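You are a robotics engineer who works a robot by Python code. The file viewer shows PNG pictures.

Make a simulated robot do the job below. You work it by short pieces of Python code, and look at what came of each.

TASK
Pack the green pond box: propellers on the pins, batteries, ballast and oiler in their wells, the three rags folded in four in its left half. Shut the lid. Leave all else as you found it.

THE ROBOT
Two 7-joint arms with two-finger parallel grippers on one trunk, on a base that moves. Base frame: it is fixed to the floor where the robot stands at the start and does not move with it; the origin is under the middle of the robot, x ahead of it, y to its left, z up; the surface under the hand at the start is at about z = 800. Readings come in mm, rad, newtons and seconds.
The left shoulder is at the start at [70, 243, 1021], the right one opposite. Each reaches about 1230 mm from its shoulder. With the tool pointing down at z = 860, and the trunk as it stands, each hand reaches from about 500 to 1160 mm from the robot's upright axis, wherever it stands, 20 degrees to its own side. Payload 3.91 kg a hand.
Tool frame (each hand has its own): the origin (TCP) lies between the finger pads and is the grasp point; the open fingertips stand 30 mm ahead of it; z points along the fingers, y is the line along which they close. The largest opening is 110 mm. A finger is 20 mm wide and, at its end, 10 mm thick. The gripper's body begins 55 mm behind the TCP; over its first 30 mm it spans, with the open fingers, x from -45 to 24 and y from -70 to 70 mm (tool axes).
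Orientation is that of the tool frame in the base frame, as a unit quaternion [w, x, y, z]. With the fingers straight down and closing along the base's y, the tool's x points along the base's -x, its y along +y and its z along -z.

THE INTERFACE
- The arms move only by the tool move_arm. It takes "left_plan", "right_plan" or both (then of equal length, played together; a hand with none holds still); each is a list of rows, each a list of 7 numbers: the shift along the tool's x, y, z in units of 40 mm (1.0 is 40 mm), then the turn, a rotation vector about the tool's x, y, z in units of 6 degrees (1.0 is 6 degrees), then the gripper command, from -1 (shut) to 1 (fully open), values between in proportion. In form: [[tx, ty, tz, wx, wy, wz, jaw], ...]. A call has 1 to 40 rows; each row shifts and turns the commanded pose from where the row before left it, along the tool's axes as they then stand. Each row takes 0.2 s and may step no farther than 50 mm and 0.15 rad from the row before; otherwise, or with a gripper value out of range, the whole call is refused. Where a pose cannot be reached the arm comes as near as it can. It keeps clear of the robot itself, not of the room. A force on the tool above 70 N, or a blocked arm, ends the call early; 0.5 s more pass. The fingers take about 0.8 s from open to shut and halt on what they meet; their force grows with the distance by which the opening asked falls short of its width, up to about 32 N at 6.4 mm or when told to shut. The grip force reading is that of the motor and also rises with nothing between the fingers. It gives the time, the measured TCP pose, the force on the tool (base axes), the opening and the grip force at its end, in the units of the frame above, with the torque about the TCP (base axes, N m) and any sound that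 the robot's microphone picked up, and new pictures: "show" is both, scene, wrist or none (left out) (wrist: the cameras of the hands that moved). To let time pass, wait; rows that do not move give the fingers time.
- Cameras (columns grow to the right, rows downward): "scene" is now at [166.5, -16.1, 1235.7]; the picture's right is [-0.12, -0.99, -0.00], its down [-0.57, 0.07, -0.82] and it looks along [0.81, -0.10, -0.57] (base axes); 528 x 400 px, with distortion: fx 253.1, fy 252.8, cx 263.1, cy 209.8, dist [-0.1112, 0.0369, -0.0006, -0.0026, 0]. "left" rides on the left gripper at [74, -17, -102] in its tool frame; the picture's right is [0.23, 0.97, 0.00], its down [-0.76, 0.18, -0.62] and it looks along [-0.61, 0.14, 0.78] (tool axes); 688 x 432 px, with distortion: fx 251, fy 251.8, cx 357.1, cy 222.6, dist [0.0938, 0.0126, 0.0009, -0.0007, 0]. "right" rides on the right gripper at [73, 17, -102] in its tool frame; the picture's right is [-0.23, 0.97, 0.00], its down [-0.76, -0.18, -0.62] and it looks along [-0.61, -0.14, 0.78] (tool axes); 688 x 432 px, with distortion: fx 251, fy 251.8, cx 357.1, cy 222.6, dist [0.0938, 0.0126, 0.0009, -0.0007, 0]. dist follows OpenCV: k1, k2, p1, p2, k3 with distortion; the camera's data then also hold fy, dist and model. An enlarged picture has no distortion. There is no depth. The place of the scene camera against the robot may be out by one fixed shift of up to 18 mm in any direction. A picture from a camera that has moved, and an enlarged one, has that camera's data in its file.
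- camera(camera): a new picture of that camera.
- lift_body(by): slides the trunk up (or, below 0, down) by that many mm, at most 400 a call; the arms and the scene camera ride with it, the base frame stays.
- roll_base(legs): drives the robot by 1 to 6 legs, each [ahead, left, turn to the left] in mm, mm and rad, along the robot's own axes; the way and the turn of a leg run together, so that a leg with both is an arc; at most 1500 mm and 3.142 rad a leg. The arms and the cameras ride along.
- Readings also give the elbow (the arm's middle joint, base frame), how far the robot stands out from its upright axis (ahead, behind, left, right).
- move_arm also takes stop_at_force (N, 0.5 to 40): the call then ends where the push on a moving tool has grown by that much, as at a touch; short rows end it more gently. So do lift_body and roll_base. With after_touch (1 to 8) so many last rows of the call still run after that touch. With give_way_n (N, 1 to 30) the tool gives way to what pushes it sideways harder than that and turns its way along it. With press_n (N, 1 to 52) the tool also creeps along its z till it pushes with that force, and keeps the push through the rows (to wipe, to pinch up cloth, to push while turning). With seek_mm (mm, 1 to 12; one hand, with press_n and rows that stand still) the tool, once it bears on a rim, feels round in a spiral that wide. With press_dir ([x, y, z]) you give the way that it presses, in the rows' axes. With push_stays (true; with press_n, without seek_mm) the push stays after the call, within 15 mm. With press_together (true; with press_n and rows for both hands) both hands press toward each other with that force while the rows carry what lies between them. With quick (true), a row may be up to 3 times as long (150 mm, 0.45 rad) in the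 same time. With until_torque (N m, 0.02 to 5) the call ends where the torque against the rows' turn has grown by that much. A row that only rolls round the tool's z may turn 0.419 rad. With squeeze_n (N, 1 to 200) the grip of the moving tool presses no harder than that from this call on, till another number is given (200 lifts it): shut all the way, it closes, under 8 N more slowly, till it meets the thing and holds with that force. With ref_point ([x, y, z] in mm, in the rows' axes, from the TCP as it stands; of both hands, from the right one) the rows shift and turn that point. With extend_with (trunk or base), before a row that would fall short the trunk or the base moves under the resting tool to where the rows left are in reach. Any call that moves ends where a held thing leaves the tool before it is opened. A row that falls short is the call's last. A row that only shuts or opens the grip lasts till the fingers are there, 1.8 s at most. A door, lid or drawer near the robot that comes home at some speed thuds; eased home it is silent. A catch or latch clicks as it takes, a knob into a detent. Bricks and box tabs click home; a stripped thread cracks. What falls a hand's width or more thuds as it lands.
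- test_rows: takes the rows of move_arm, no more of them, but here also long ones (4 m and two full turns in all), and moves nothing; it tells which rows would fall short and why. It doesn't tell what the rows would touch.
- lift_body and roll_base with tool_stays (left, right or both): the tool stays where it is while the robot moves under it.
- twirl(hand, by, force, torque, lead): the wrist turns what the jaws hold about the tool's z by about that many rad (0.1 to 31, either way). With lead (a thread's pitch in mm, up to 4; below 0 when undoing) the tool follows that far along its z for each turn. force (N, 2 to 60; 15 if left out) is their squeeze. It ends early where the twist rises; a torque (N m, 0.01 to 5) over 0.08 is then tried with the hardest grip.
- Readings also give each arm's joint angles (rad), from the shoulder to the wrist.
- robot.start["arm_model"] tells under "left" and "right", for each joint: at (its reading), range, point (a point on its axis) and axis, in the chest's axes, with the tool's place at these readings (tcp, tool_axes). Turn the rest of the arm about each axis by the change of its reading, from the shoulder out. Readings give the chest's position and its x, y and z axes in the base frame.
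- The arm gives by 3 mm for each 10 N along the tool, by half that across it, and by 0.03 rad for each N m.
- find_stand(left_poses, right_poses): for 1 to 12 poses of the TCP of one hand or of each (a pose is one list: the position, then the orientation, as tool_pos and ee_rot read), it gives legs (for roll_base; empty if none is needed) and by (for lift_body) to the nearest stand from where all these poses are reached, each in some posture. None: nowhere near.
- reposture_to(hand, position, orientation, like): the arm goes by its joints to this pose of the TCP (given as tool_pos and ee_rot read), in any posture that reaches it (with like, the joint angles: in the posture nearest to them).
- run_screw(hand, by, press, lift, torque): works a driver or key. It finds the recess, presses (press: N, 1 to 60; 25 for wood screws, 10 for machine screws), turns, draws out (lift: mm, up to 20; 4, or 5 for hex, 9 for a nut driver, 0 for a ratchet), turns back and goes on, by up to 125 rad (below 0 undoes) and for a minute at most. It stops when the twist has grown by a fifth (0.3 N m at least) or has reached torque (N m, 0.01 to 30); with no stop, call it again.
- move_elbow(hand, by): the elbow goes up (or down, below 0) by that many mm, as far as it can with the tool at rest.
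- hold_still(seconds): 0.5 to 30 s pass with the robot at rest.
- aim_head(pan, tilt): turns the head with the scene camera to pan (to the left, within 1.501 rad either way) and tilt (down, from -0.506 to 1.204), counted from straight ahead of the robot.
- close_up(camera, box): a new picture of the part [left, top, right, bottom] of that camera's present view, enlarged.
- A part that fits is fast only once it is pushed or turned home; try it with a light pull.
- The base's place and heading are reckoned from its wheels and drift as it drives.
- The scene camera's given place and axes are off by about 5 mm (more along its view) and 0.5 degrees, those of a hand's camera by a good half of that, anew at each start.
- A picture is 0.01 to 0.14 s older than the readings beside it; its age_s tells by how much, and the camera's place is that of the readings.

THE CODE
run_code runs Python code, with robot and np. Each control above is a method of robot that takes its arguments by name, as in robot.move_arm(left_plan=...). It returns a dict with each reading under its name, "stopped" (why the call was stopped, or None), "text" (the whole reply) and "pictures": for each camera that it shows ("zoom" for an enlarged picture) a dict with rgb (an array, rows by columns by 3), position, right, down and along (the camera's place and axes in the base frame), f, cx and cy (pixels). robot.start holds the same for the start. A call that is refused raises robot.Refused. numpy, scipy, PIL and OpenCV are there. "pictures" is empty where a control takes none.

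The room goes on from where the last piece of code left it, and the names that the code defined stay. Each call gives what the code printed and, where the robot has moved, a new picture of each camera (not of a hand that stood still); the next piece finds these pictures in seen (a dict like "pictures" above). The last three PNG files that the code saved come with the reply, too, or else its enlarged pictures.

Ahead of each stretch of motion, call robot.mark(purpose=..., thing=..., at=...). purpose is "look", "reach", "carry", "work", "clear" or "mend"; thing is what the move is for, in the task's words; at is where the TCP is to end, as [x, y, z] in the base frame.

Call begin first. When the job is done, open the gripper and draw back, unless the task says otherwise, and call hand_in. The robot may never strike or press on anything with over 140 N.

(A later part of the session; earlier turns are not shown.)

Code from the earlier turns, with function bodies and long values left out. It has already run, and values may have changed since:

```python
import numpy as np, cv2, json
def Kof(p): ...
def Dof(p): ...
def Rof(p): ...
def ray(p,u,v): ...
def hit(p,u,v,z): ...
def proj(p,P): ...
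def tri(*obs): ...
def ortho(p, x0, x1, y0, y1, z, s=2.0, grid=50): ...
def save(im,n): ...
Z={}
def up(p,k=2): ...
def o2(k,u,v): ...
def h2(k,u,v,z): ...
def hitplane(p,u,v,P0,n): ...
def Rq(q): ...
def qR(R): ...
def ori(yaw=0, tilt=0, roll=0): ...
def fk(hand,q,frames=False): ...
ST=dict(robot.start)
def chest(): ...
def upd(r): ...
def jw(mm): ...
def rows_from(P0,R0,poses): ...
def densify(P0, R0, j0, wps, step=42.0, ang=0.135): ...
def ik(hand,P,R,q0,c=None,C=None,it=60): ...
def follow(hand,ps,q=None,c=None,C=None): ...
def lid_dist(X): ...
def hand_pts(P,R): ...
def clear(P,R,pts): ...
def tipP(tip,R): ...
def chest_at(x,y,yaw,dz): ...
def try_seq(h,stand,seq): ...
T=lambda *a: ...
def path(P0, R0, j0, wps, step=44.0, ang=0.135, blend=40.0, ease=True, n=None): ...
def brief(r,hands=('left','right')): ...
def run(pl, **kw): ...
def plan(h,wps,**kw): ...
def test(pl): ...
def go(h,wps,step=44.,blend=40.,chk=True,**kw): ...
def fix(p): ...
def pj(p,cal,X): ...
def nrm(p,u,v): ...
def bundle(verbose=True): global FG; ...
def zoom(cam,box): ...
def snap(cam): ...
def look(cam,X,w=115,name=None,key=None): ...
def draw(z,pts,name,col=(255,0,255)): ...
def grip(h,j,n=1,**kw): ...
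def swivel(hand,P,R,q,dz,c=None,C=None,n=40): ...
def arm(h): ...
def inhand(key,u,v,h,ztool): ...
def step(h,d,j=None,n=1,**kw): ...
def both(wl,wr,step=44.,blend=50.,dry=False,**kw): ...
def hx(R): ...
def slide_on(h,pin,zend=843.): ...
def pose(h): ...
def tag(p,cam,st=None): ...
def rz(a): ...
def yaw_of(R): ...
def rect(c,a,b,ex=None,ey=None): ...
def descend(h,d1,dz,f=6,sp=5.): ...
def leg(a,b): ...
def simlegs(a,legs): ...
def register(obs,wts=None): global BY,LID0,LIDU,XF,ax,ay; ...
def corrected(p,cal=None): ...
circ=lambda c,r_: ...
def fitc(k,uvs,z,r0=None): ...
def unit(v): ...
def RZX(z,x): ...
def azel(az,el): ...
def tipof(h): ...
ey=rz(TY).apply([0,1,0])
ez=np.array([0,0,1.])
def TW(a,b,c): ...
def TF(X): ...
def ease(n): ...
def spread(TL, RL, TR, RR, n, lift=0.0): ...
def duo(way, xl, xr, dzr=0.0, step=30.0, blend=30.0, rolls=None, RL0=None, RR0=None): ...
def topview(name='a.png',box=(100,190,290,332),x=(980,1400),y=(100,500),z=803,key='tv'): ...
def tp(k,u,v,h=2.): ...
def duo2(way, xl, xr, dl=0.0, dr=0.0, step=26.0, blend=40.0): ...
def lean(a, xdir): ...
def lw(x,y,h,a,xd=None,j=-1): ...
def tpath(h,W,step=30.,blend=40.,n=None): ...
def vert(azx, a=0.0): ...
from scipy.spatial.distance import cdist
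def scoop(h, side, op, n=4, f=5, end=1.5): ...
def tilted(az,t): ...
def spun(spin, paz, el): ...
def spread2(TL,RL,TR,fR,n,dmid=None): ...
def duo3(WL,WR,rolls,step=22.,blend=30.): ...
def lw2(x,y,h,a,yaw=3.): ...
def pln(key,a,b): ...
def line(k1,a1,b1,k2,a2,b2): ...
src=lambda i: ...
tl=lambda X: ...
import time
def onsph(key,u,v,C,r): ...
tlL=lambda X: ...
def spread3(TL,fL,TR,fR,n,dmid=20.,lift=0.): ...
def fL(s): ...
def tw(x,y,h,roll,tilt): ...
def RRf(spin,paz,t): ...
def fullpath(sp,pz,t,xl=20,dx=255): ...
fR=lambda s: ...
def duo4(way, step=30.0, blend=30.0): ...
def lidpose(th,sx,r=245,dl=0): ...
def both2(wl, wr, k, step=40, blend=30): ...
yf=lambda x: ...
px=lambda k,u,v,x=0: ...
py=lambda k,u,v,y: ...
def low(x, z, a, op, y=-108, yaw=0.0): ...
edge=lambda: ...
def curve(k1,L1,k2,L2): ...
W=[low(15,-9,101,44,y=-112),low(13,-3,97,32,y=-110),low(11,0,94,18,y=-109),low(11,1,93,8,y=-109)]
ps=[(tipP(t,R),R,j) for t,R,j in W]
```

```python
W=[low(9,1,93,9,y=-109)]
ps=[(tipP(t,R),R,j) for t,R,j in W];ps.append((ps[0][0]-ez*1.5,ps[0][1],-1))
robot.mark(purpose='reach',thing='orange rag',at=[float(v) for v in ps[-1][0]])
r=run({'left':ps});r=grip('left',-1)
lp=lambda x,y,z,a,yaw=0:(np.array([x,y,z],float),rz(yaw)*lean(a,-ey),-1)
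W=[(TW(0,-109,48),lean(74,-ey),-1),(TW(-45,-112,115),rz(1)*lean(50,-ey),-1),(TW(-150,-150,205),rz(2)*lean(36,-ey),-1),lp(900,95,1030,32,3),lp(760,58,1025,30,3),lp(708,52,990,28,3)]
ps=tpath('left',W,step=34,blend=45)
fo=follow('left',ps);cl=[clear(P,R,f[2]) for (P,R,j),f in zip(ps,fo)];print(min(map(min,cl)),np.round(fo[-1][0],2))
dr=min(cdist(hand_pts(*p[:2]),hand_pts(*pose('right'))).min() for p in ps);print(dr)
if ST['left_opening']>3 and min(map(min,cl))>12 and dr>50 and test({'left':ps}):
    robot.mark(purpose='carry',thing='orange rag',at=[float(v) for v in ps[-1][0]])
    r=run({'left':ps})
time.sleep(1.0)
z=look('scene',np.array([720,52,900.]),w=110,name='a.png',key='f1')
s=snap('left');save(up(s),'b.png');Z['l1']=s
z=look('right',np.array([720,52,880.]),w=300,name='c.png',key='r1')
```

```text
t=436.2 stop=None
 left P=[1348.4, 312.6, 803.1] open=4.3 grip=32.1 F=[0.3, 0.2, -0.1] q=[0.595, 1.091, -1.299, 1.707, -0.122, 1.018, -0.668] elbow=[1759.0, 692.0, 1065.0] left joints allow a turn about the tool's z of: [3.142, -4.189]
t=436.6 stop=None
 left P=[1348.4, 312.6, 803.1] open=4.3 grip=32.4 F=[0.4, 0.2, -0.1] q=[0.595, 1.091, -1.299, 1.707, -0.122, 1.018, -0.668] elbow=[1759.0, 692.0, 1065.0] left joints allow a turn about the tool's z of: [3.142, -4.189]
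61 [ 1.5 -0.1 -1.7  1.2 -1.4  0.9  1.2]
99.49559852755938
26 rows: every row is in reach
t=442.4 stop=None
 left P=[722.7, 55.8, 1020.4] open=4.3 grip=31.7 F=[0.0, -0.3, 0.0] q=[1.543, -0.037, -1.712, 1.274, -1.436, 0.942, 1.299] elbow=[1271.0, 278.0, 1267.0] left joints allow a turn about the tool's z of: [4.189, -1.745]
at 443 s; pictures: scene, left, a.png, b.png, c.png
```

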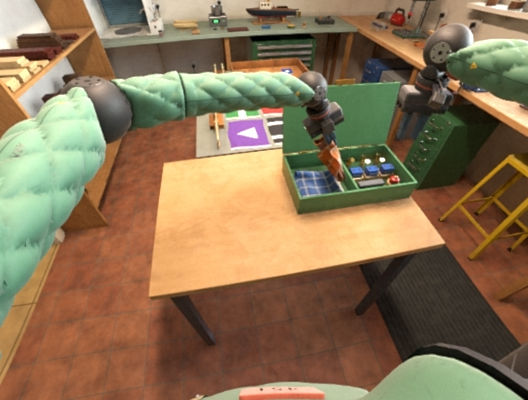

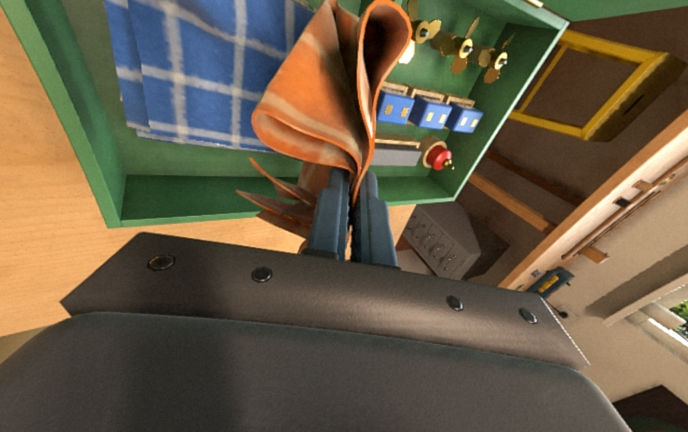

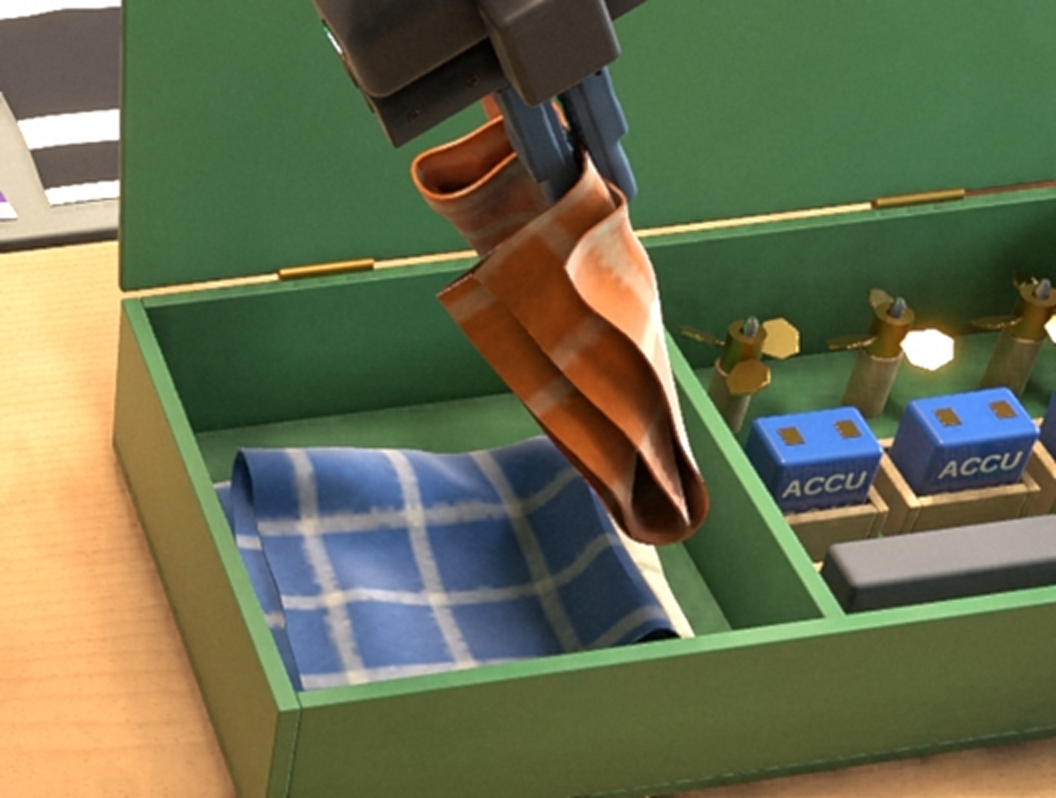

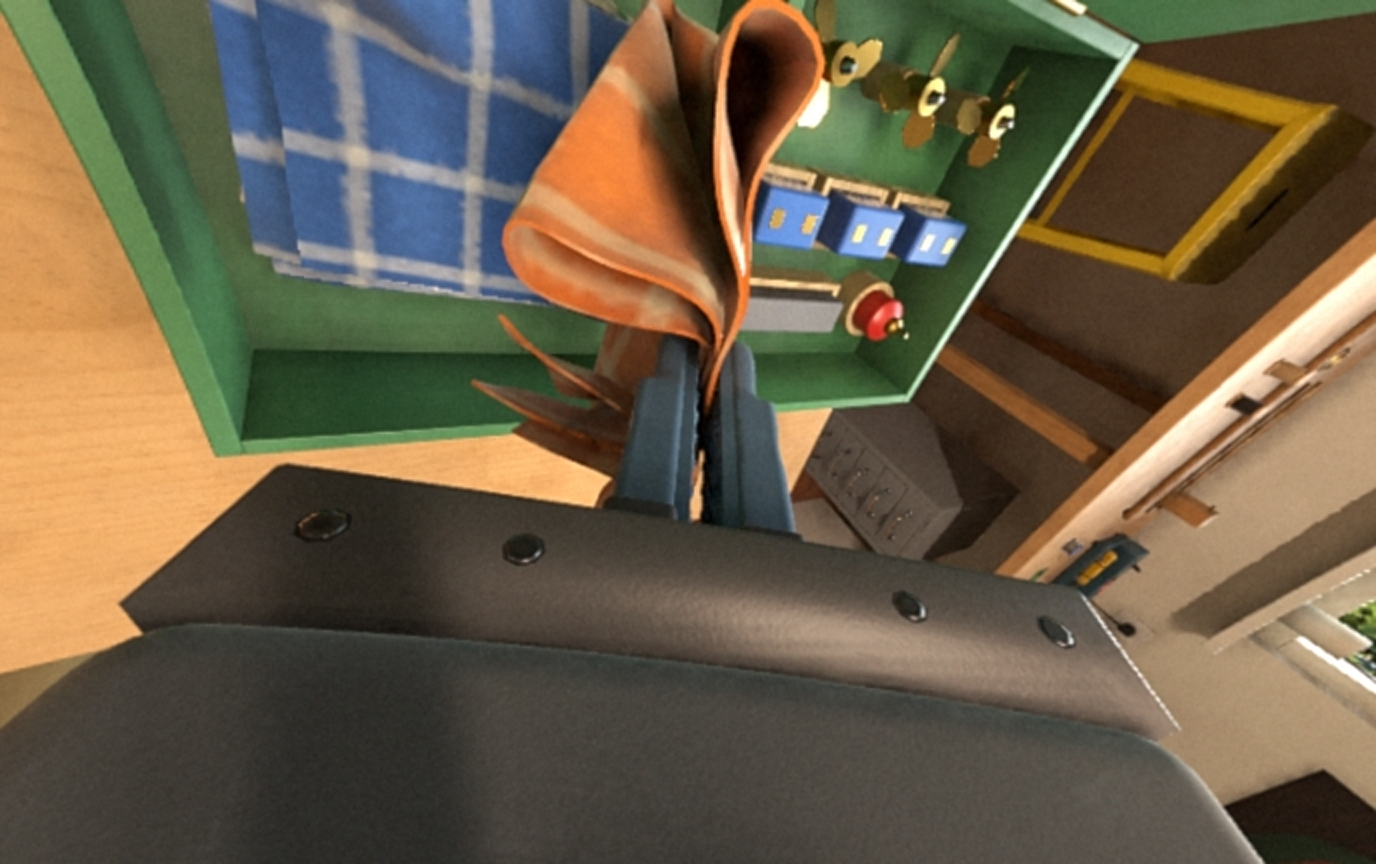

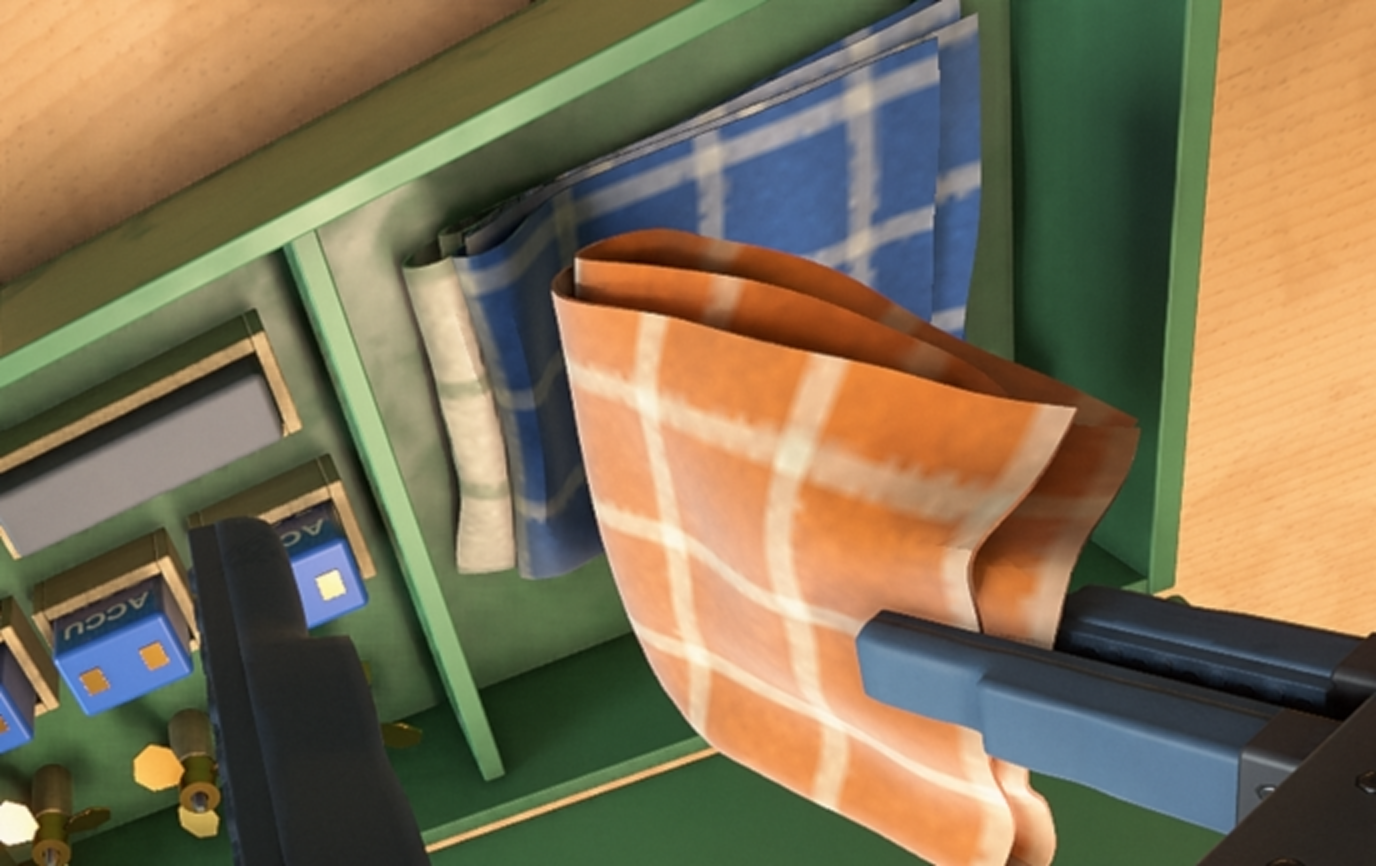

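```python
for n,a,b in[('fold near',(700,525),(555,295)),('top corner',(567,268),(1076,408)),('2nd corner',(438,297),(1139,425))]:
    X,e=T(('f1',*a),('r1',*b));print(n,np.round(X,1),e)
X,e=T(('l1',660,0),('r1',712,748));print('fold far',np.round(X,1),e)
X,e=T(('l1',505,245),('f1',412,170));print('far lower',np.round(X,1),e)
print(tipof('left'))
for n,uv in dict(bn=(460,258),bf=(525,575),wn=(405,262),wf=(460,572),hem=(976,15)).items(): print(n,np.round(h2('r1',*uv,822)))
print('blue far loop',T(('f1',545,437),('r1',535,577)))
```

```text
fold near [670.7 121.7 899. ] [0.3, 0.3]
top corner [ 735.1  104.1 1003.3] [0.6, 0.6]
2nd corner [766.8  74.7 973.7] [0.0, 0.0]
fold far [698.9 -29.5 912.8] [10.7, 10.7]
far lower [766.4  27.  993.3] [0.4, 0.4]
[708.3  52.8 994. ]
bn [663. 113. 822.]
bf [663. -11. 822.]
wn [647. 118. 822.]
wf [641.  -0. 822.]
hem [814. 121. 822.]
blue far loop (array([669.2, -20.3, 817.7]), [3.5, 3.5])
at 443 s; pictures: none, as the robot has not moved
```

```python
W=[lp(706,52,940,30,3),lp(728,53,908,36,3.5),lp(750,55,882,40,3.5)]
ps=tpath('left',W,step=16,blend=15)
fo=follow('left',ps);cl=[clear(P,R,f[2]) for (P,R,j),f in zip(ps,fo)];print(min(map(min,cl)),round(hand_pts(*ps[-1][:2])[:,2].min()))
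if min(map(min,cl))>12 and test({'left':ps}):
    robot.mark(purpose='carry',thing='orange rag',at=[float(v) for v in ps[-1][0]])
    r=run({'left':ps})
z=look('scene',np.array([745,52,860.]),w=90,name='a.png',key='f1')
s=snap('left');save(up(s),'b.png');Z['l1']=s
z=look('right',np.array([735,52,840.]),w=240,name='c.png',key='r1')
```

```text
46 902
9 rows: every row is in reach
t=446.4 stop=None
 left P=[769.1, 58.5, 905.1] open=4.3 grip=32.3 F=[0.2, -0.1, 0.0] q=[1.356, 0.084, -1.724, 1.333, -1.499, 0.679, 1.183] elbow=[1336.0, 293.0, 1171.0] left joints allow a turn about the tool's z of: [4.014, -2.967]
at 447 s; pictures: scene, left, a.png, b.png, c.png
```

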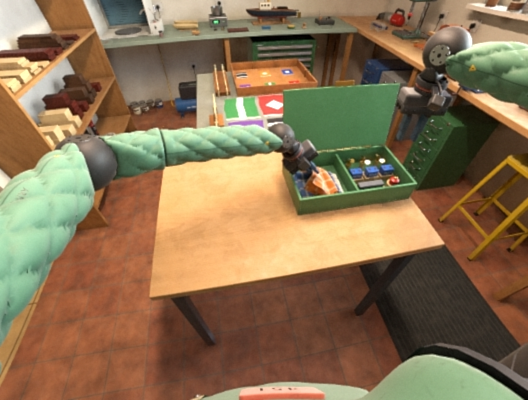

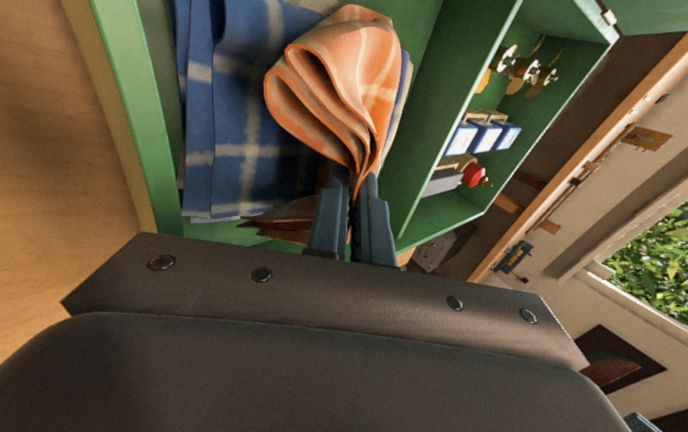

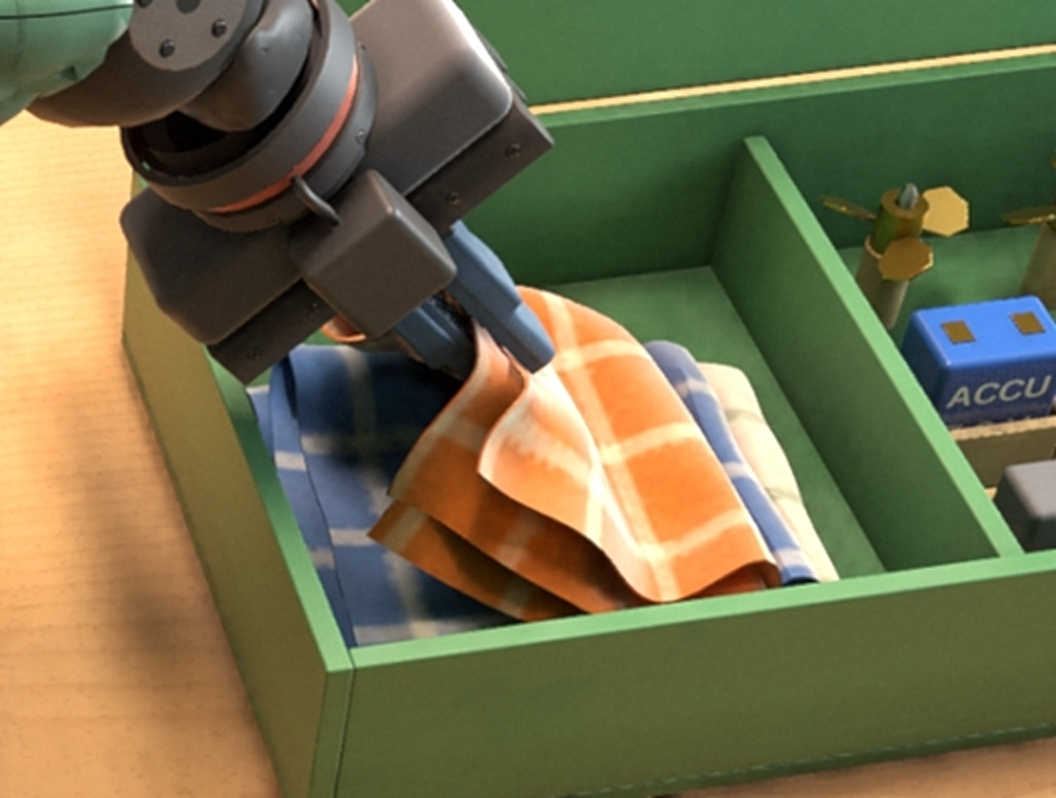

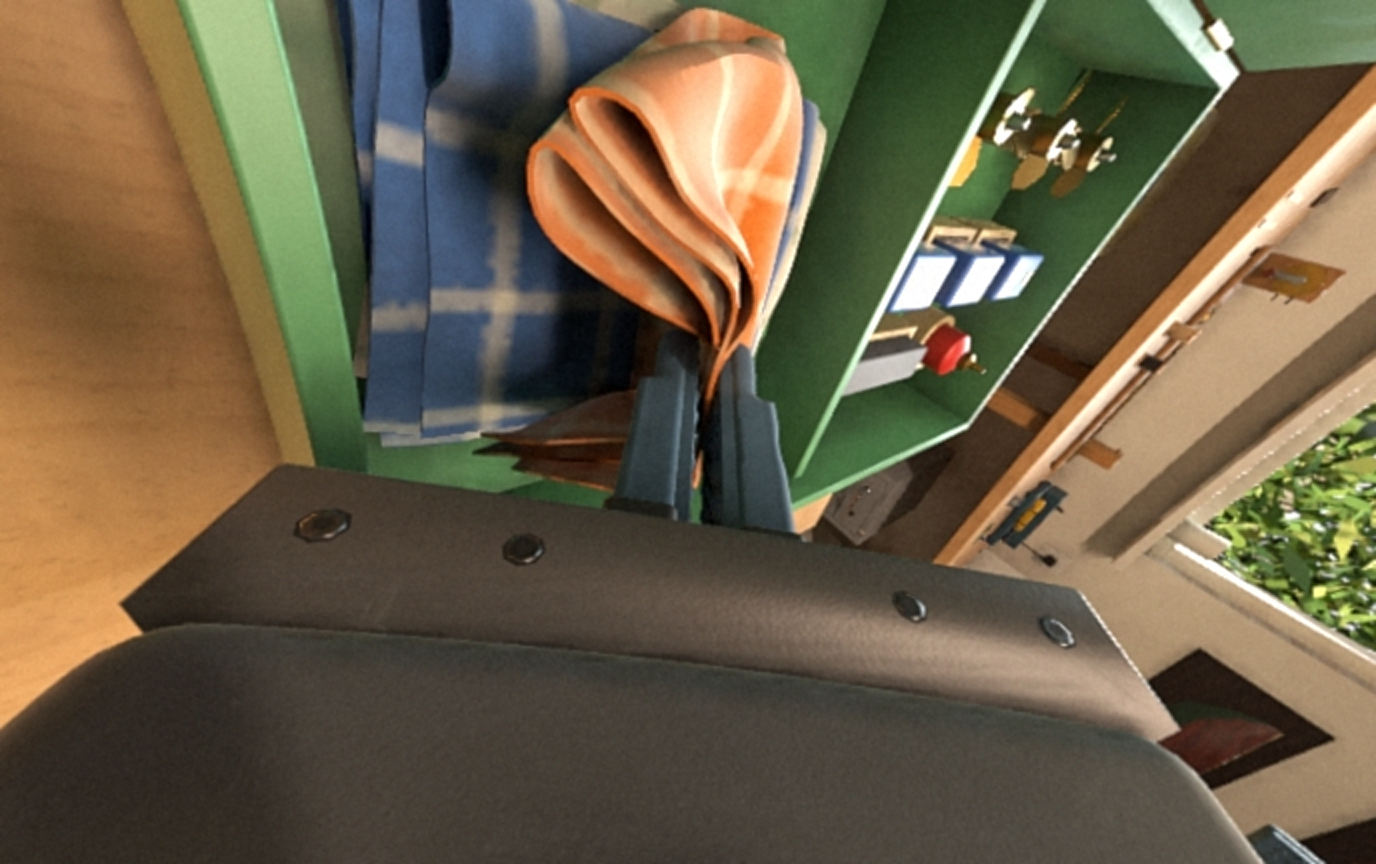

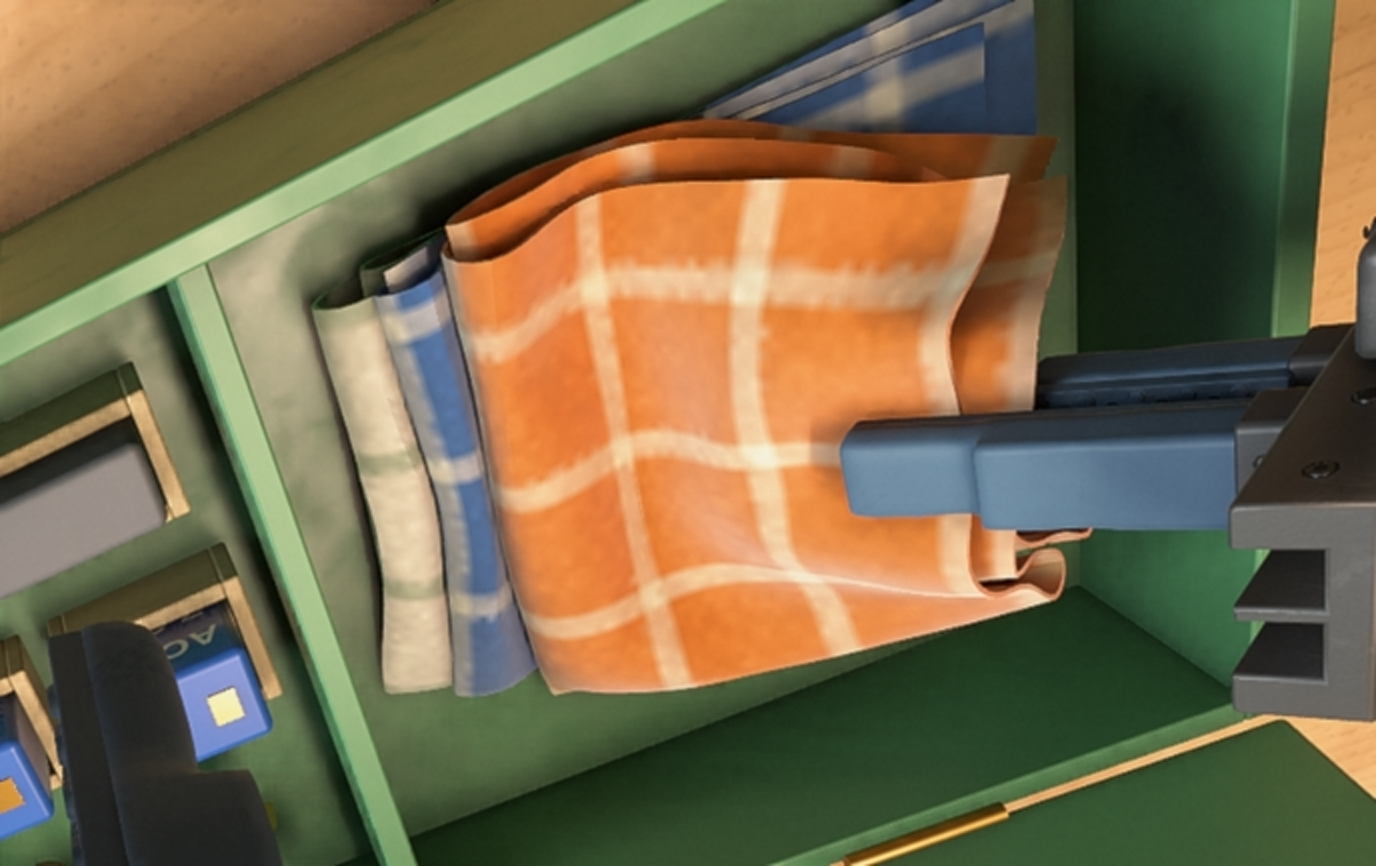

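```python
def rimclear(P,R,op=24):
    # least distance from the hand's front face and lower finger to the left wall's rim
    S=[[x,y,-55] for x in(-45,24) for y in np.linspace(-70,70,29)]+[[0,s*(op/2+14),z] for s in(-1,1) for z in np.linspace(-55,30,18)]
    X=P+R.apply(np.array(S,float));xo=851-(X[:,1]+61)*15/239
    dx=np.maximum(0,np.maximum(X[:,0]-xo,xo-9-X[:,0]));dz=np.maximum(0,X[:,2]-880)
    return round(float(np.hypot(dx,dz).min()),1)
W=[lp(764,55,861,37,3.5),lp(775,55,842,34,3.5)]
ps=tpath('left',W,step=14,blend=10)
print([rimclear(P,R) for P,R,j in ps])
fo=follow('left',ps);cl=[clear(P,R,f[2]) for (P,R,j),f in zip(ps,fo)];print(min(map(min,cl)))
if min(map(min,cl))>12 and min(rimclear(P,R) for P,R,j in ps)>8 and test({'left':ps}):
    robot.mark(purpose='carry',thing='orange rag',at=[float(v) for v in ps[-1][0]])
    r=run({'left':ps})
z=look('scene',np.array([745,52,850.]),w=90,name='a.png',key='f1')
s=snap('left');save(up(s),'b.png');Z['l1']=s
z=look('right',np.array([735,52,840.]),w=240,name='c.png',key='r1')
```

```text
[23.6, 21.7, 15.9, 7.1, 2.3]
38
at 447 s; pictures: a.png, b.png, c.png
```

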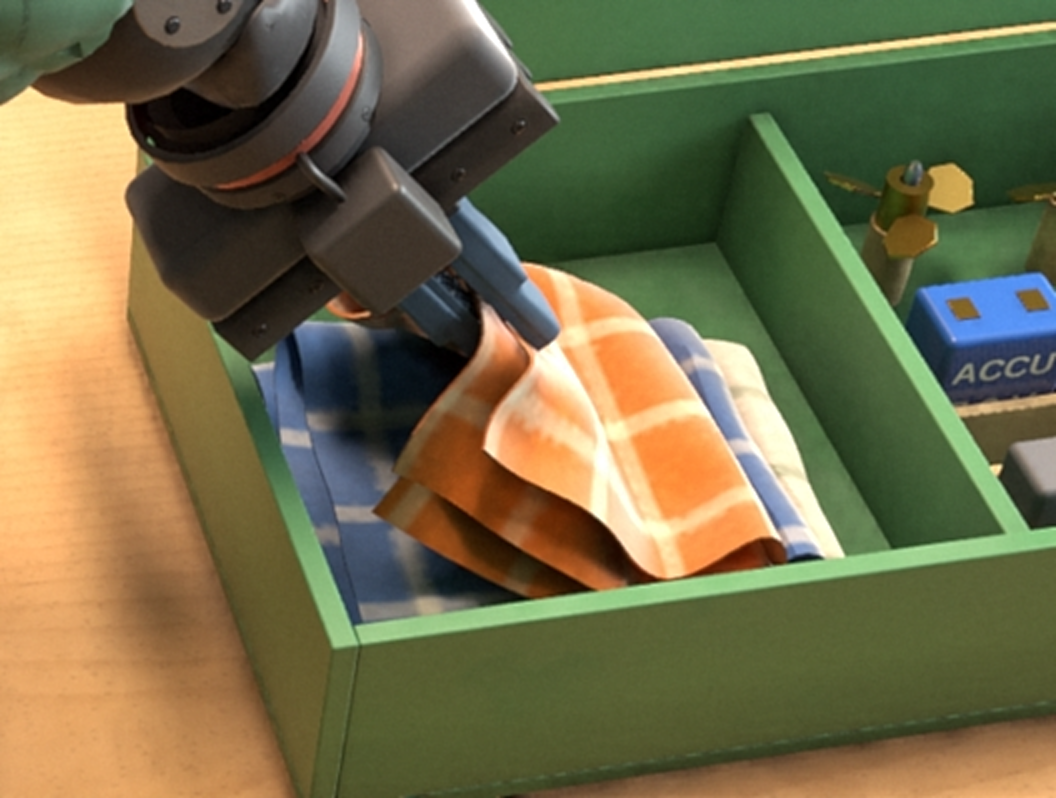

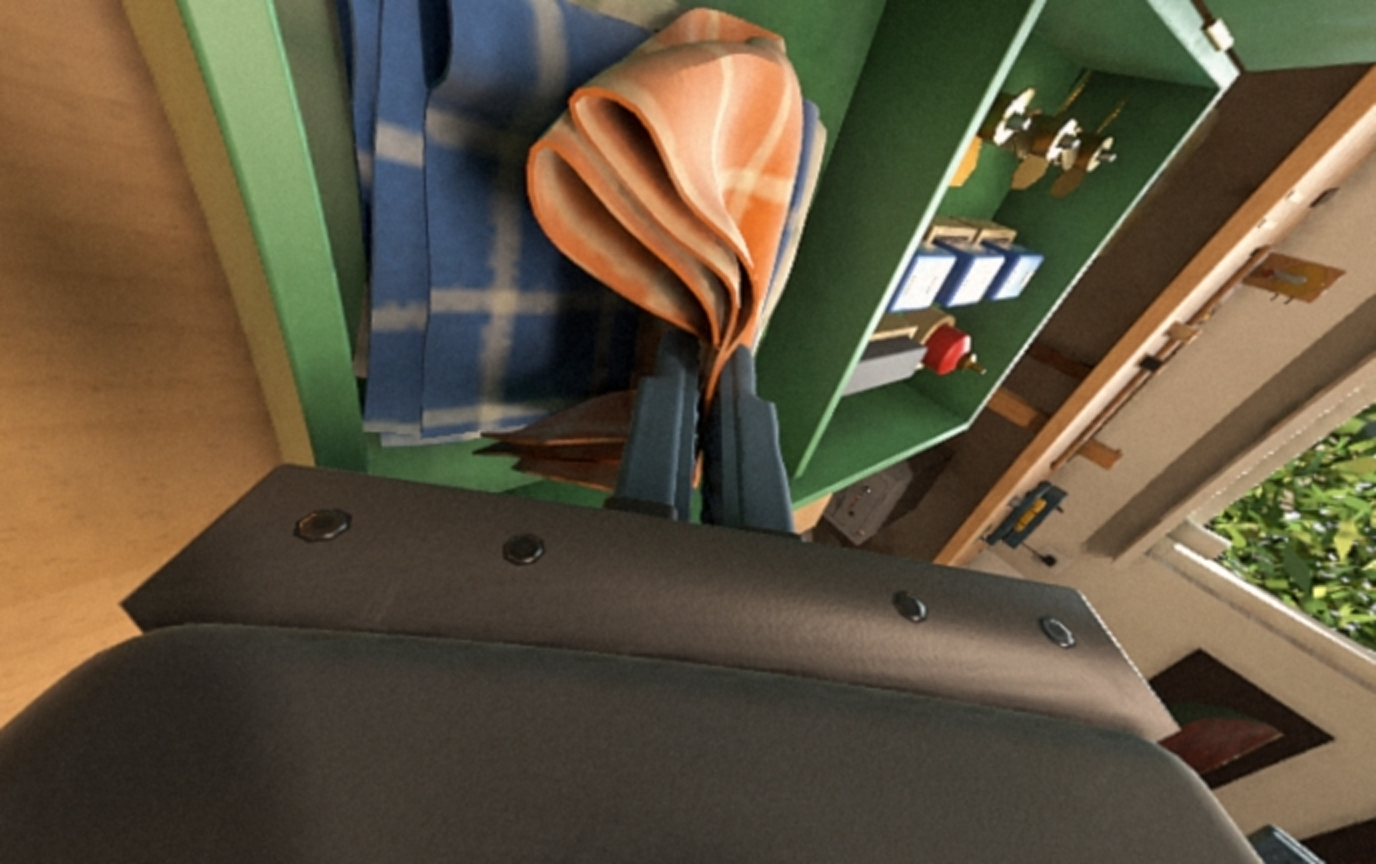

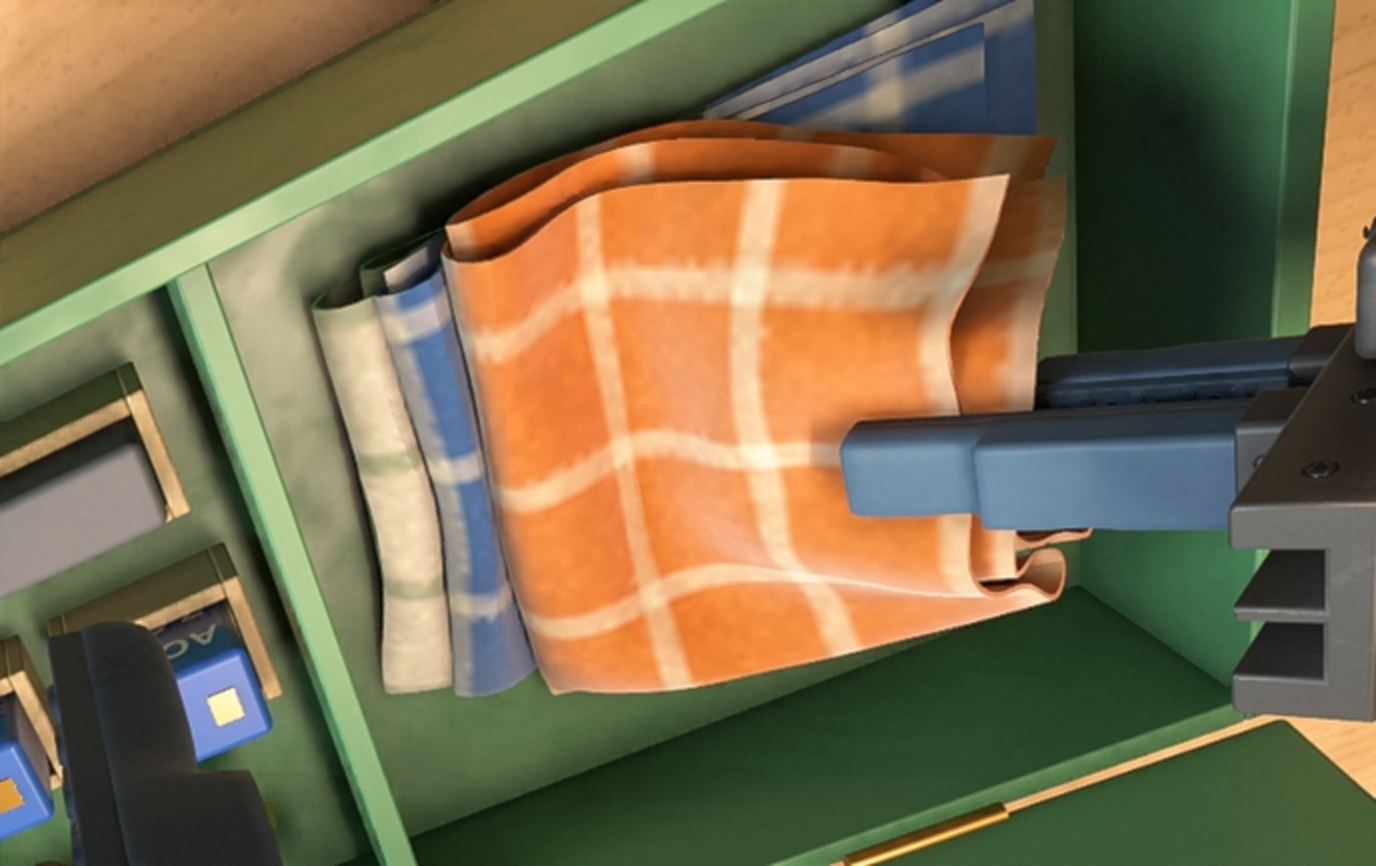

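```python
W=[lp(762,55,861,35,3.5),lp(773,55,841,30,3.5)]
ps=tpath('left',W,step=14,blend=10)
rc=[rimclear(P,R,5) for P,R,j in ps];print(rc)
if min(rc)>8 and test({'left':ps}):
    robot.mark(purpose='carry',thing='orange rag',at=[float(v) for v in ps[-1][0]])
    r=run({'left':ps})
z=look('scene',np.array([745,52,850.]),w=90,name='a.png',key='f1')
s=snap('left');save(up(s),'b.png');Z['l1']=s
z=look('right',np.array([735,52,840.]),w=240,name='c.png',key='r1')
```

```text
[23.8, 22.3, 19.7, 16.6, 14.5]
5 rows: every row is in reach
t=447.8 stop=None
 left P=[787.6, 58.8, 867.4] open=4.3 grip=32.2 F=[0.1, 0.3, 0.2] q=[1.382, 0.052, -1.799, 1.293, -1.529, 0.778, 1.236] elbow=[1319.0, 290.0, 1182.0] left joints allow a turn about the tool's z of: [4.189, -1.745]
at 448 s; pictures: scene, left, a.png, b.png, c.png
```

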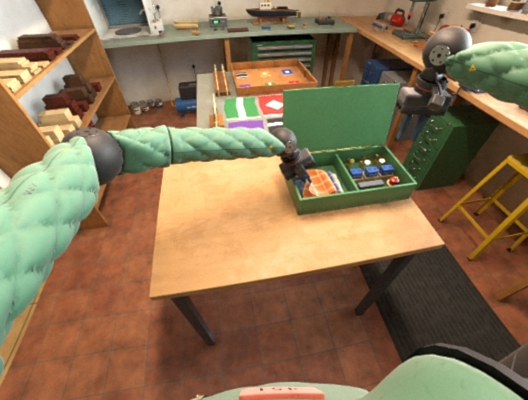

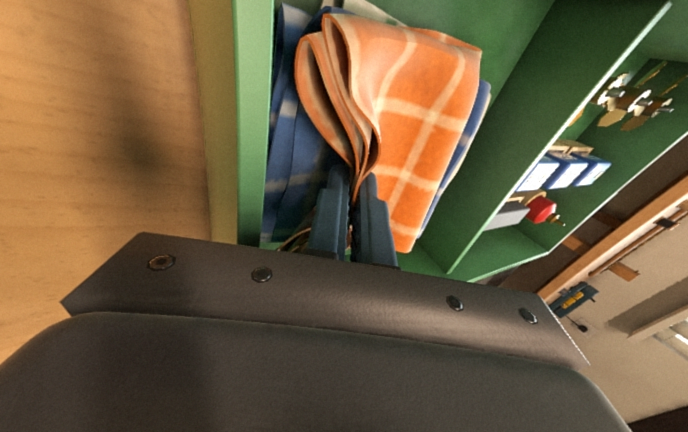

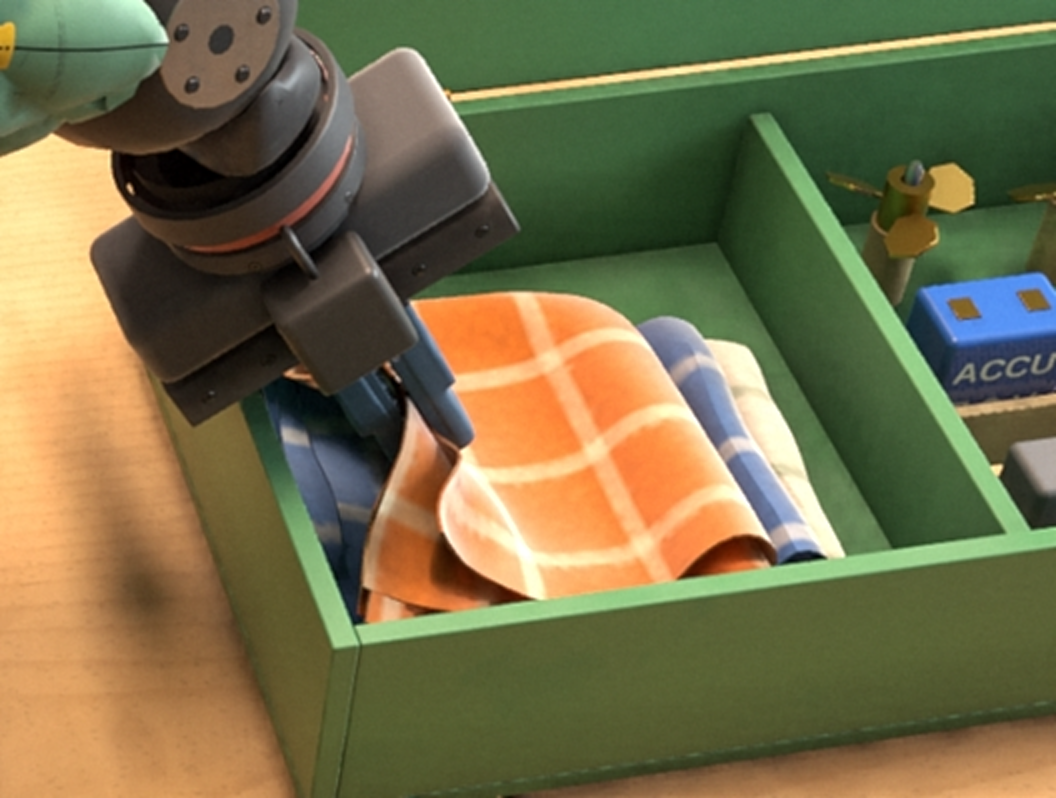

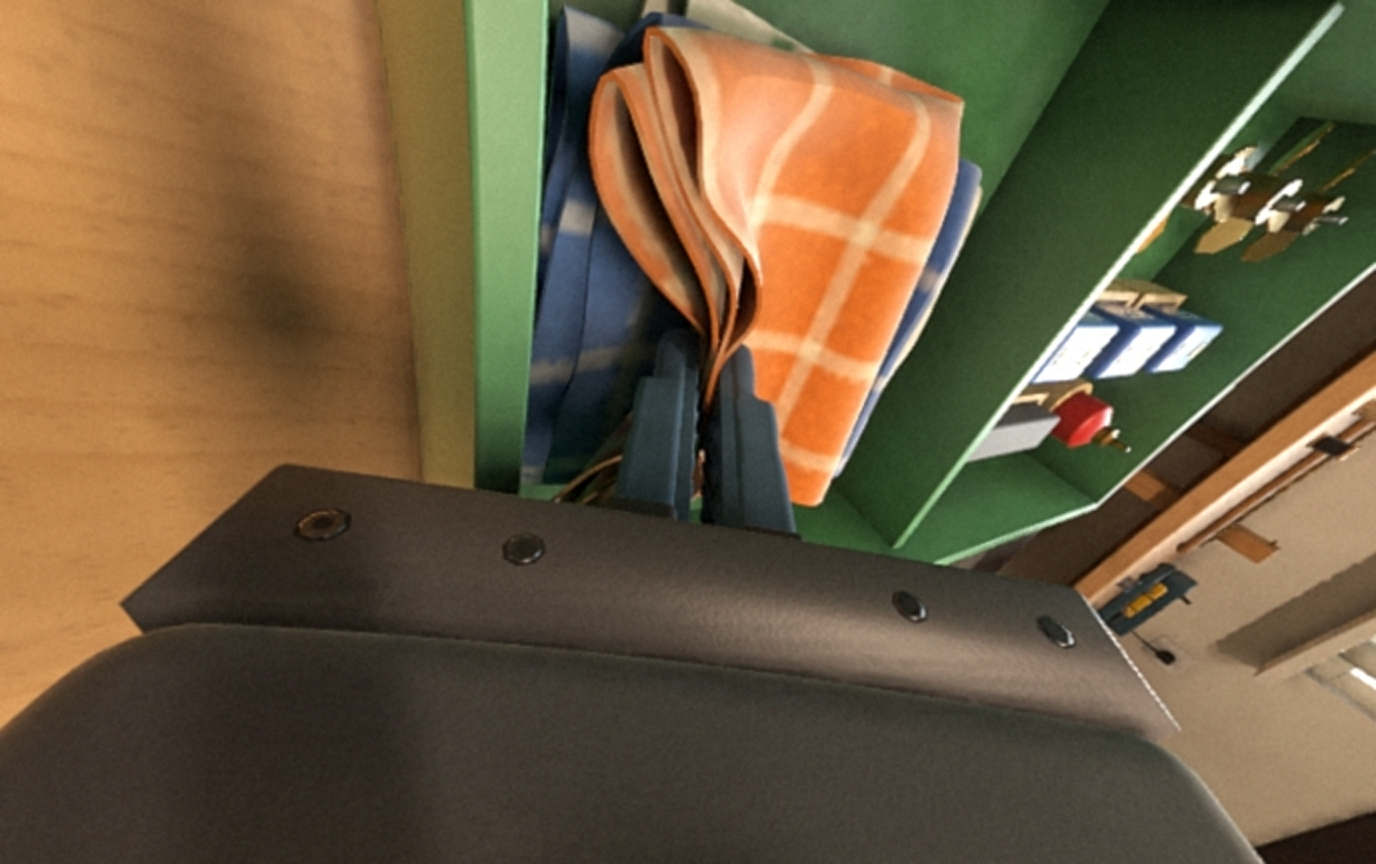

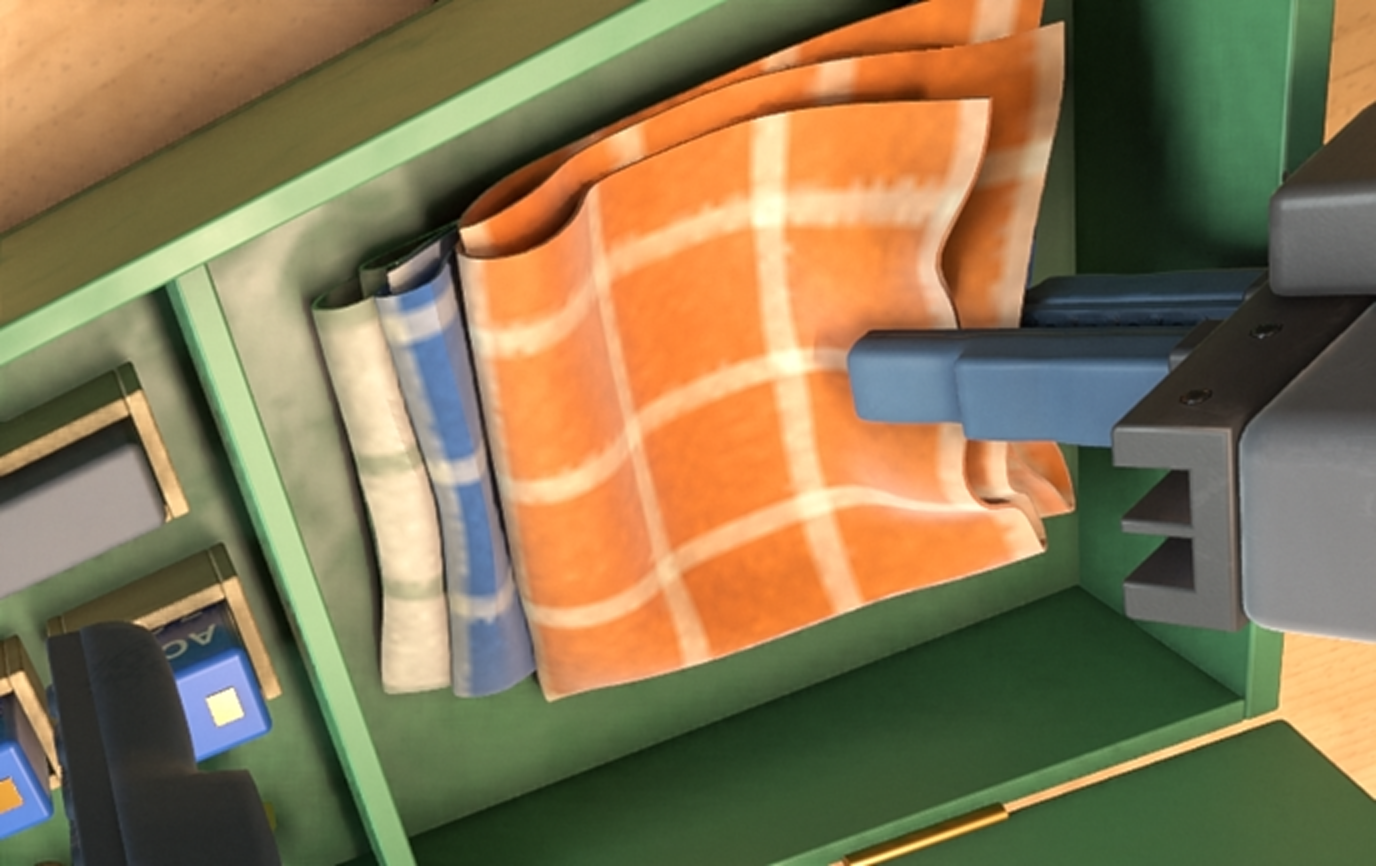

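```python
P,R=pose('left');upd_=R.apply([0,1,0]);upd_=upd_*np.sign(upd_[2]);bk=-R.apply([0,0,1])
ps=[(P+upd_*4,R,jw(14)),(P+upd_*5+bk*6,R,jw(16)),(P+upd_*2+bk*24,R,jw(16)),(P+bk*50,R,jw(16)),(P+bk*85,R,jw(18)),(P+bk*110+[8,0,0],R,jw(20))]
rc=[rimclear(P_,R_,(j+1)*55) for P_,R_,j in ps];print(rc)
if min(rc)>6 and test({'left':ps}):
    robot.mark(purpose='clear',thing='orange rag',at=[float(v) for v in ps[-1][0]])
    r=run({'left':ps})
time.sleep(0.8)
z=look('scene',np.array([745,52,850.]),w=90,name='a.png',key='f1')
s=snap('left');save(up(s),'b.png');Z['l1']=s
z=look('right',np.array([745,55,830.]),w=260,name='c.png',key='r1')
```

```text
[14.3, 17.6, 14.5, 12.5, 23.3, 46.2]
6 rows: every row is in reach
t=450.6 stop=None
 left P=[849.9, 65.8, 961.9] open=20.3 grip=0.1 F=[0.0, 0.1, 0.1] q=[1.487, 0.192, -1.756, 1.48, -1.499, 0.846, 1.283] elbow=[1394.0, 291.0, 1240.0] left joints allow a turn about the tool's z of: [4.189, -1.745]
at 451 s; pictures: scene, left, a.png, b.png, c.png
```

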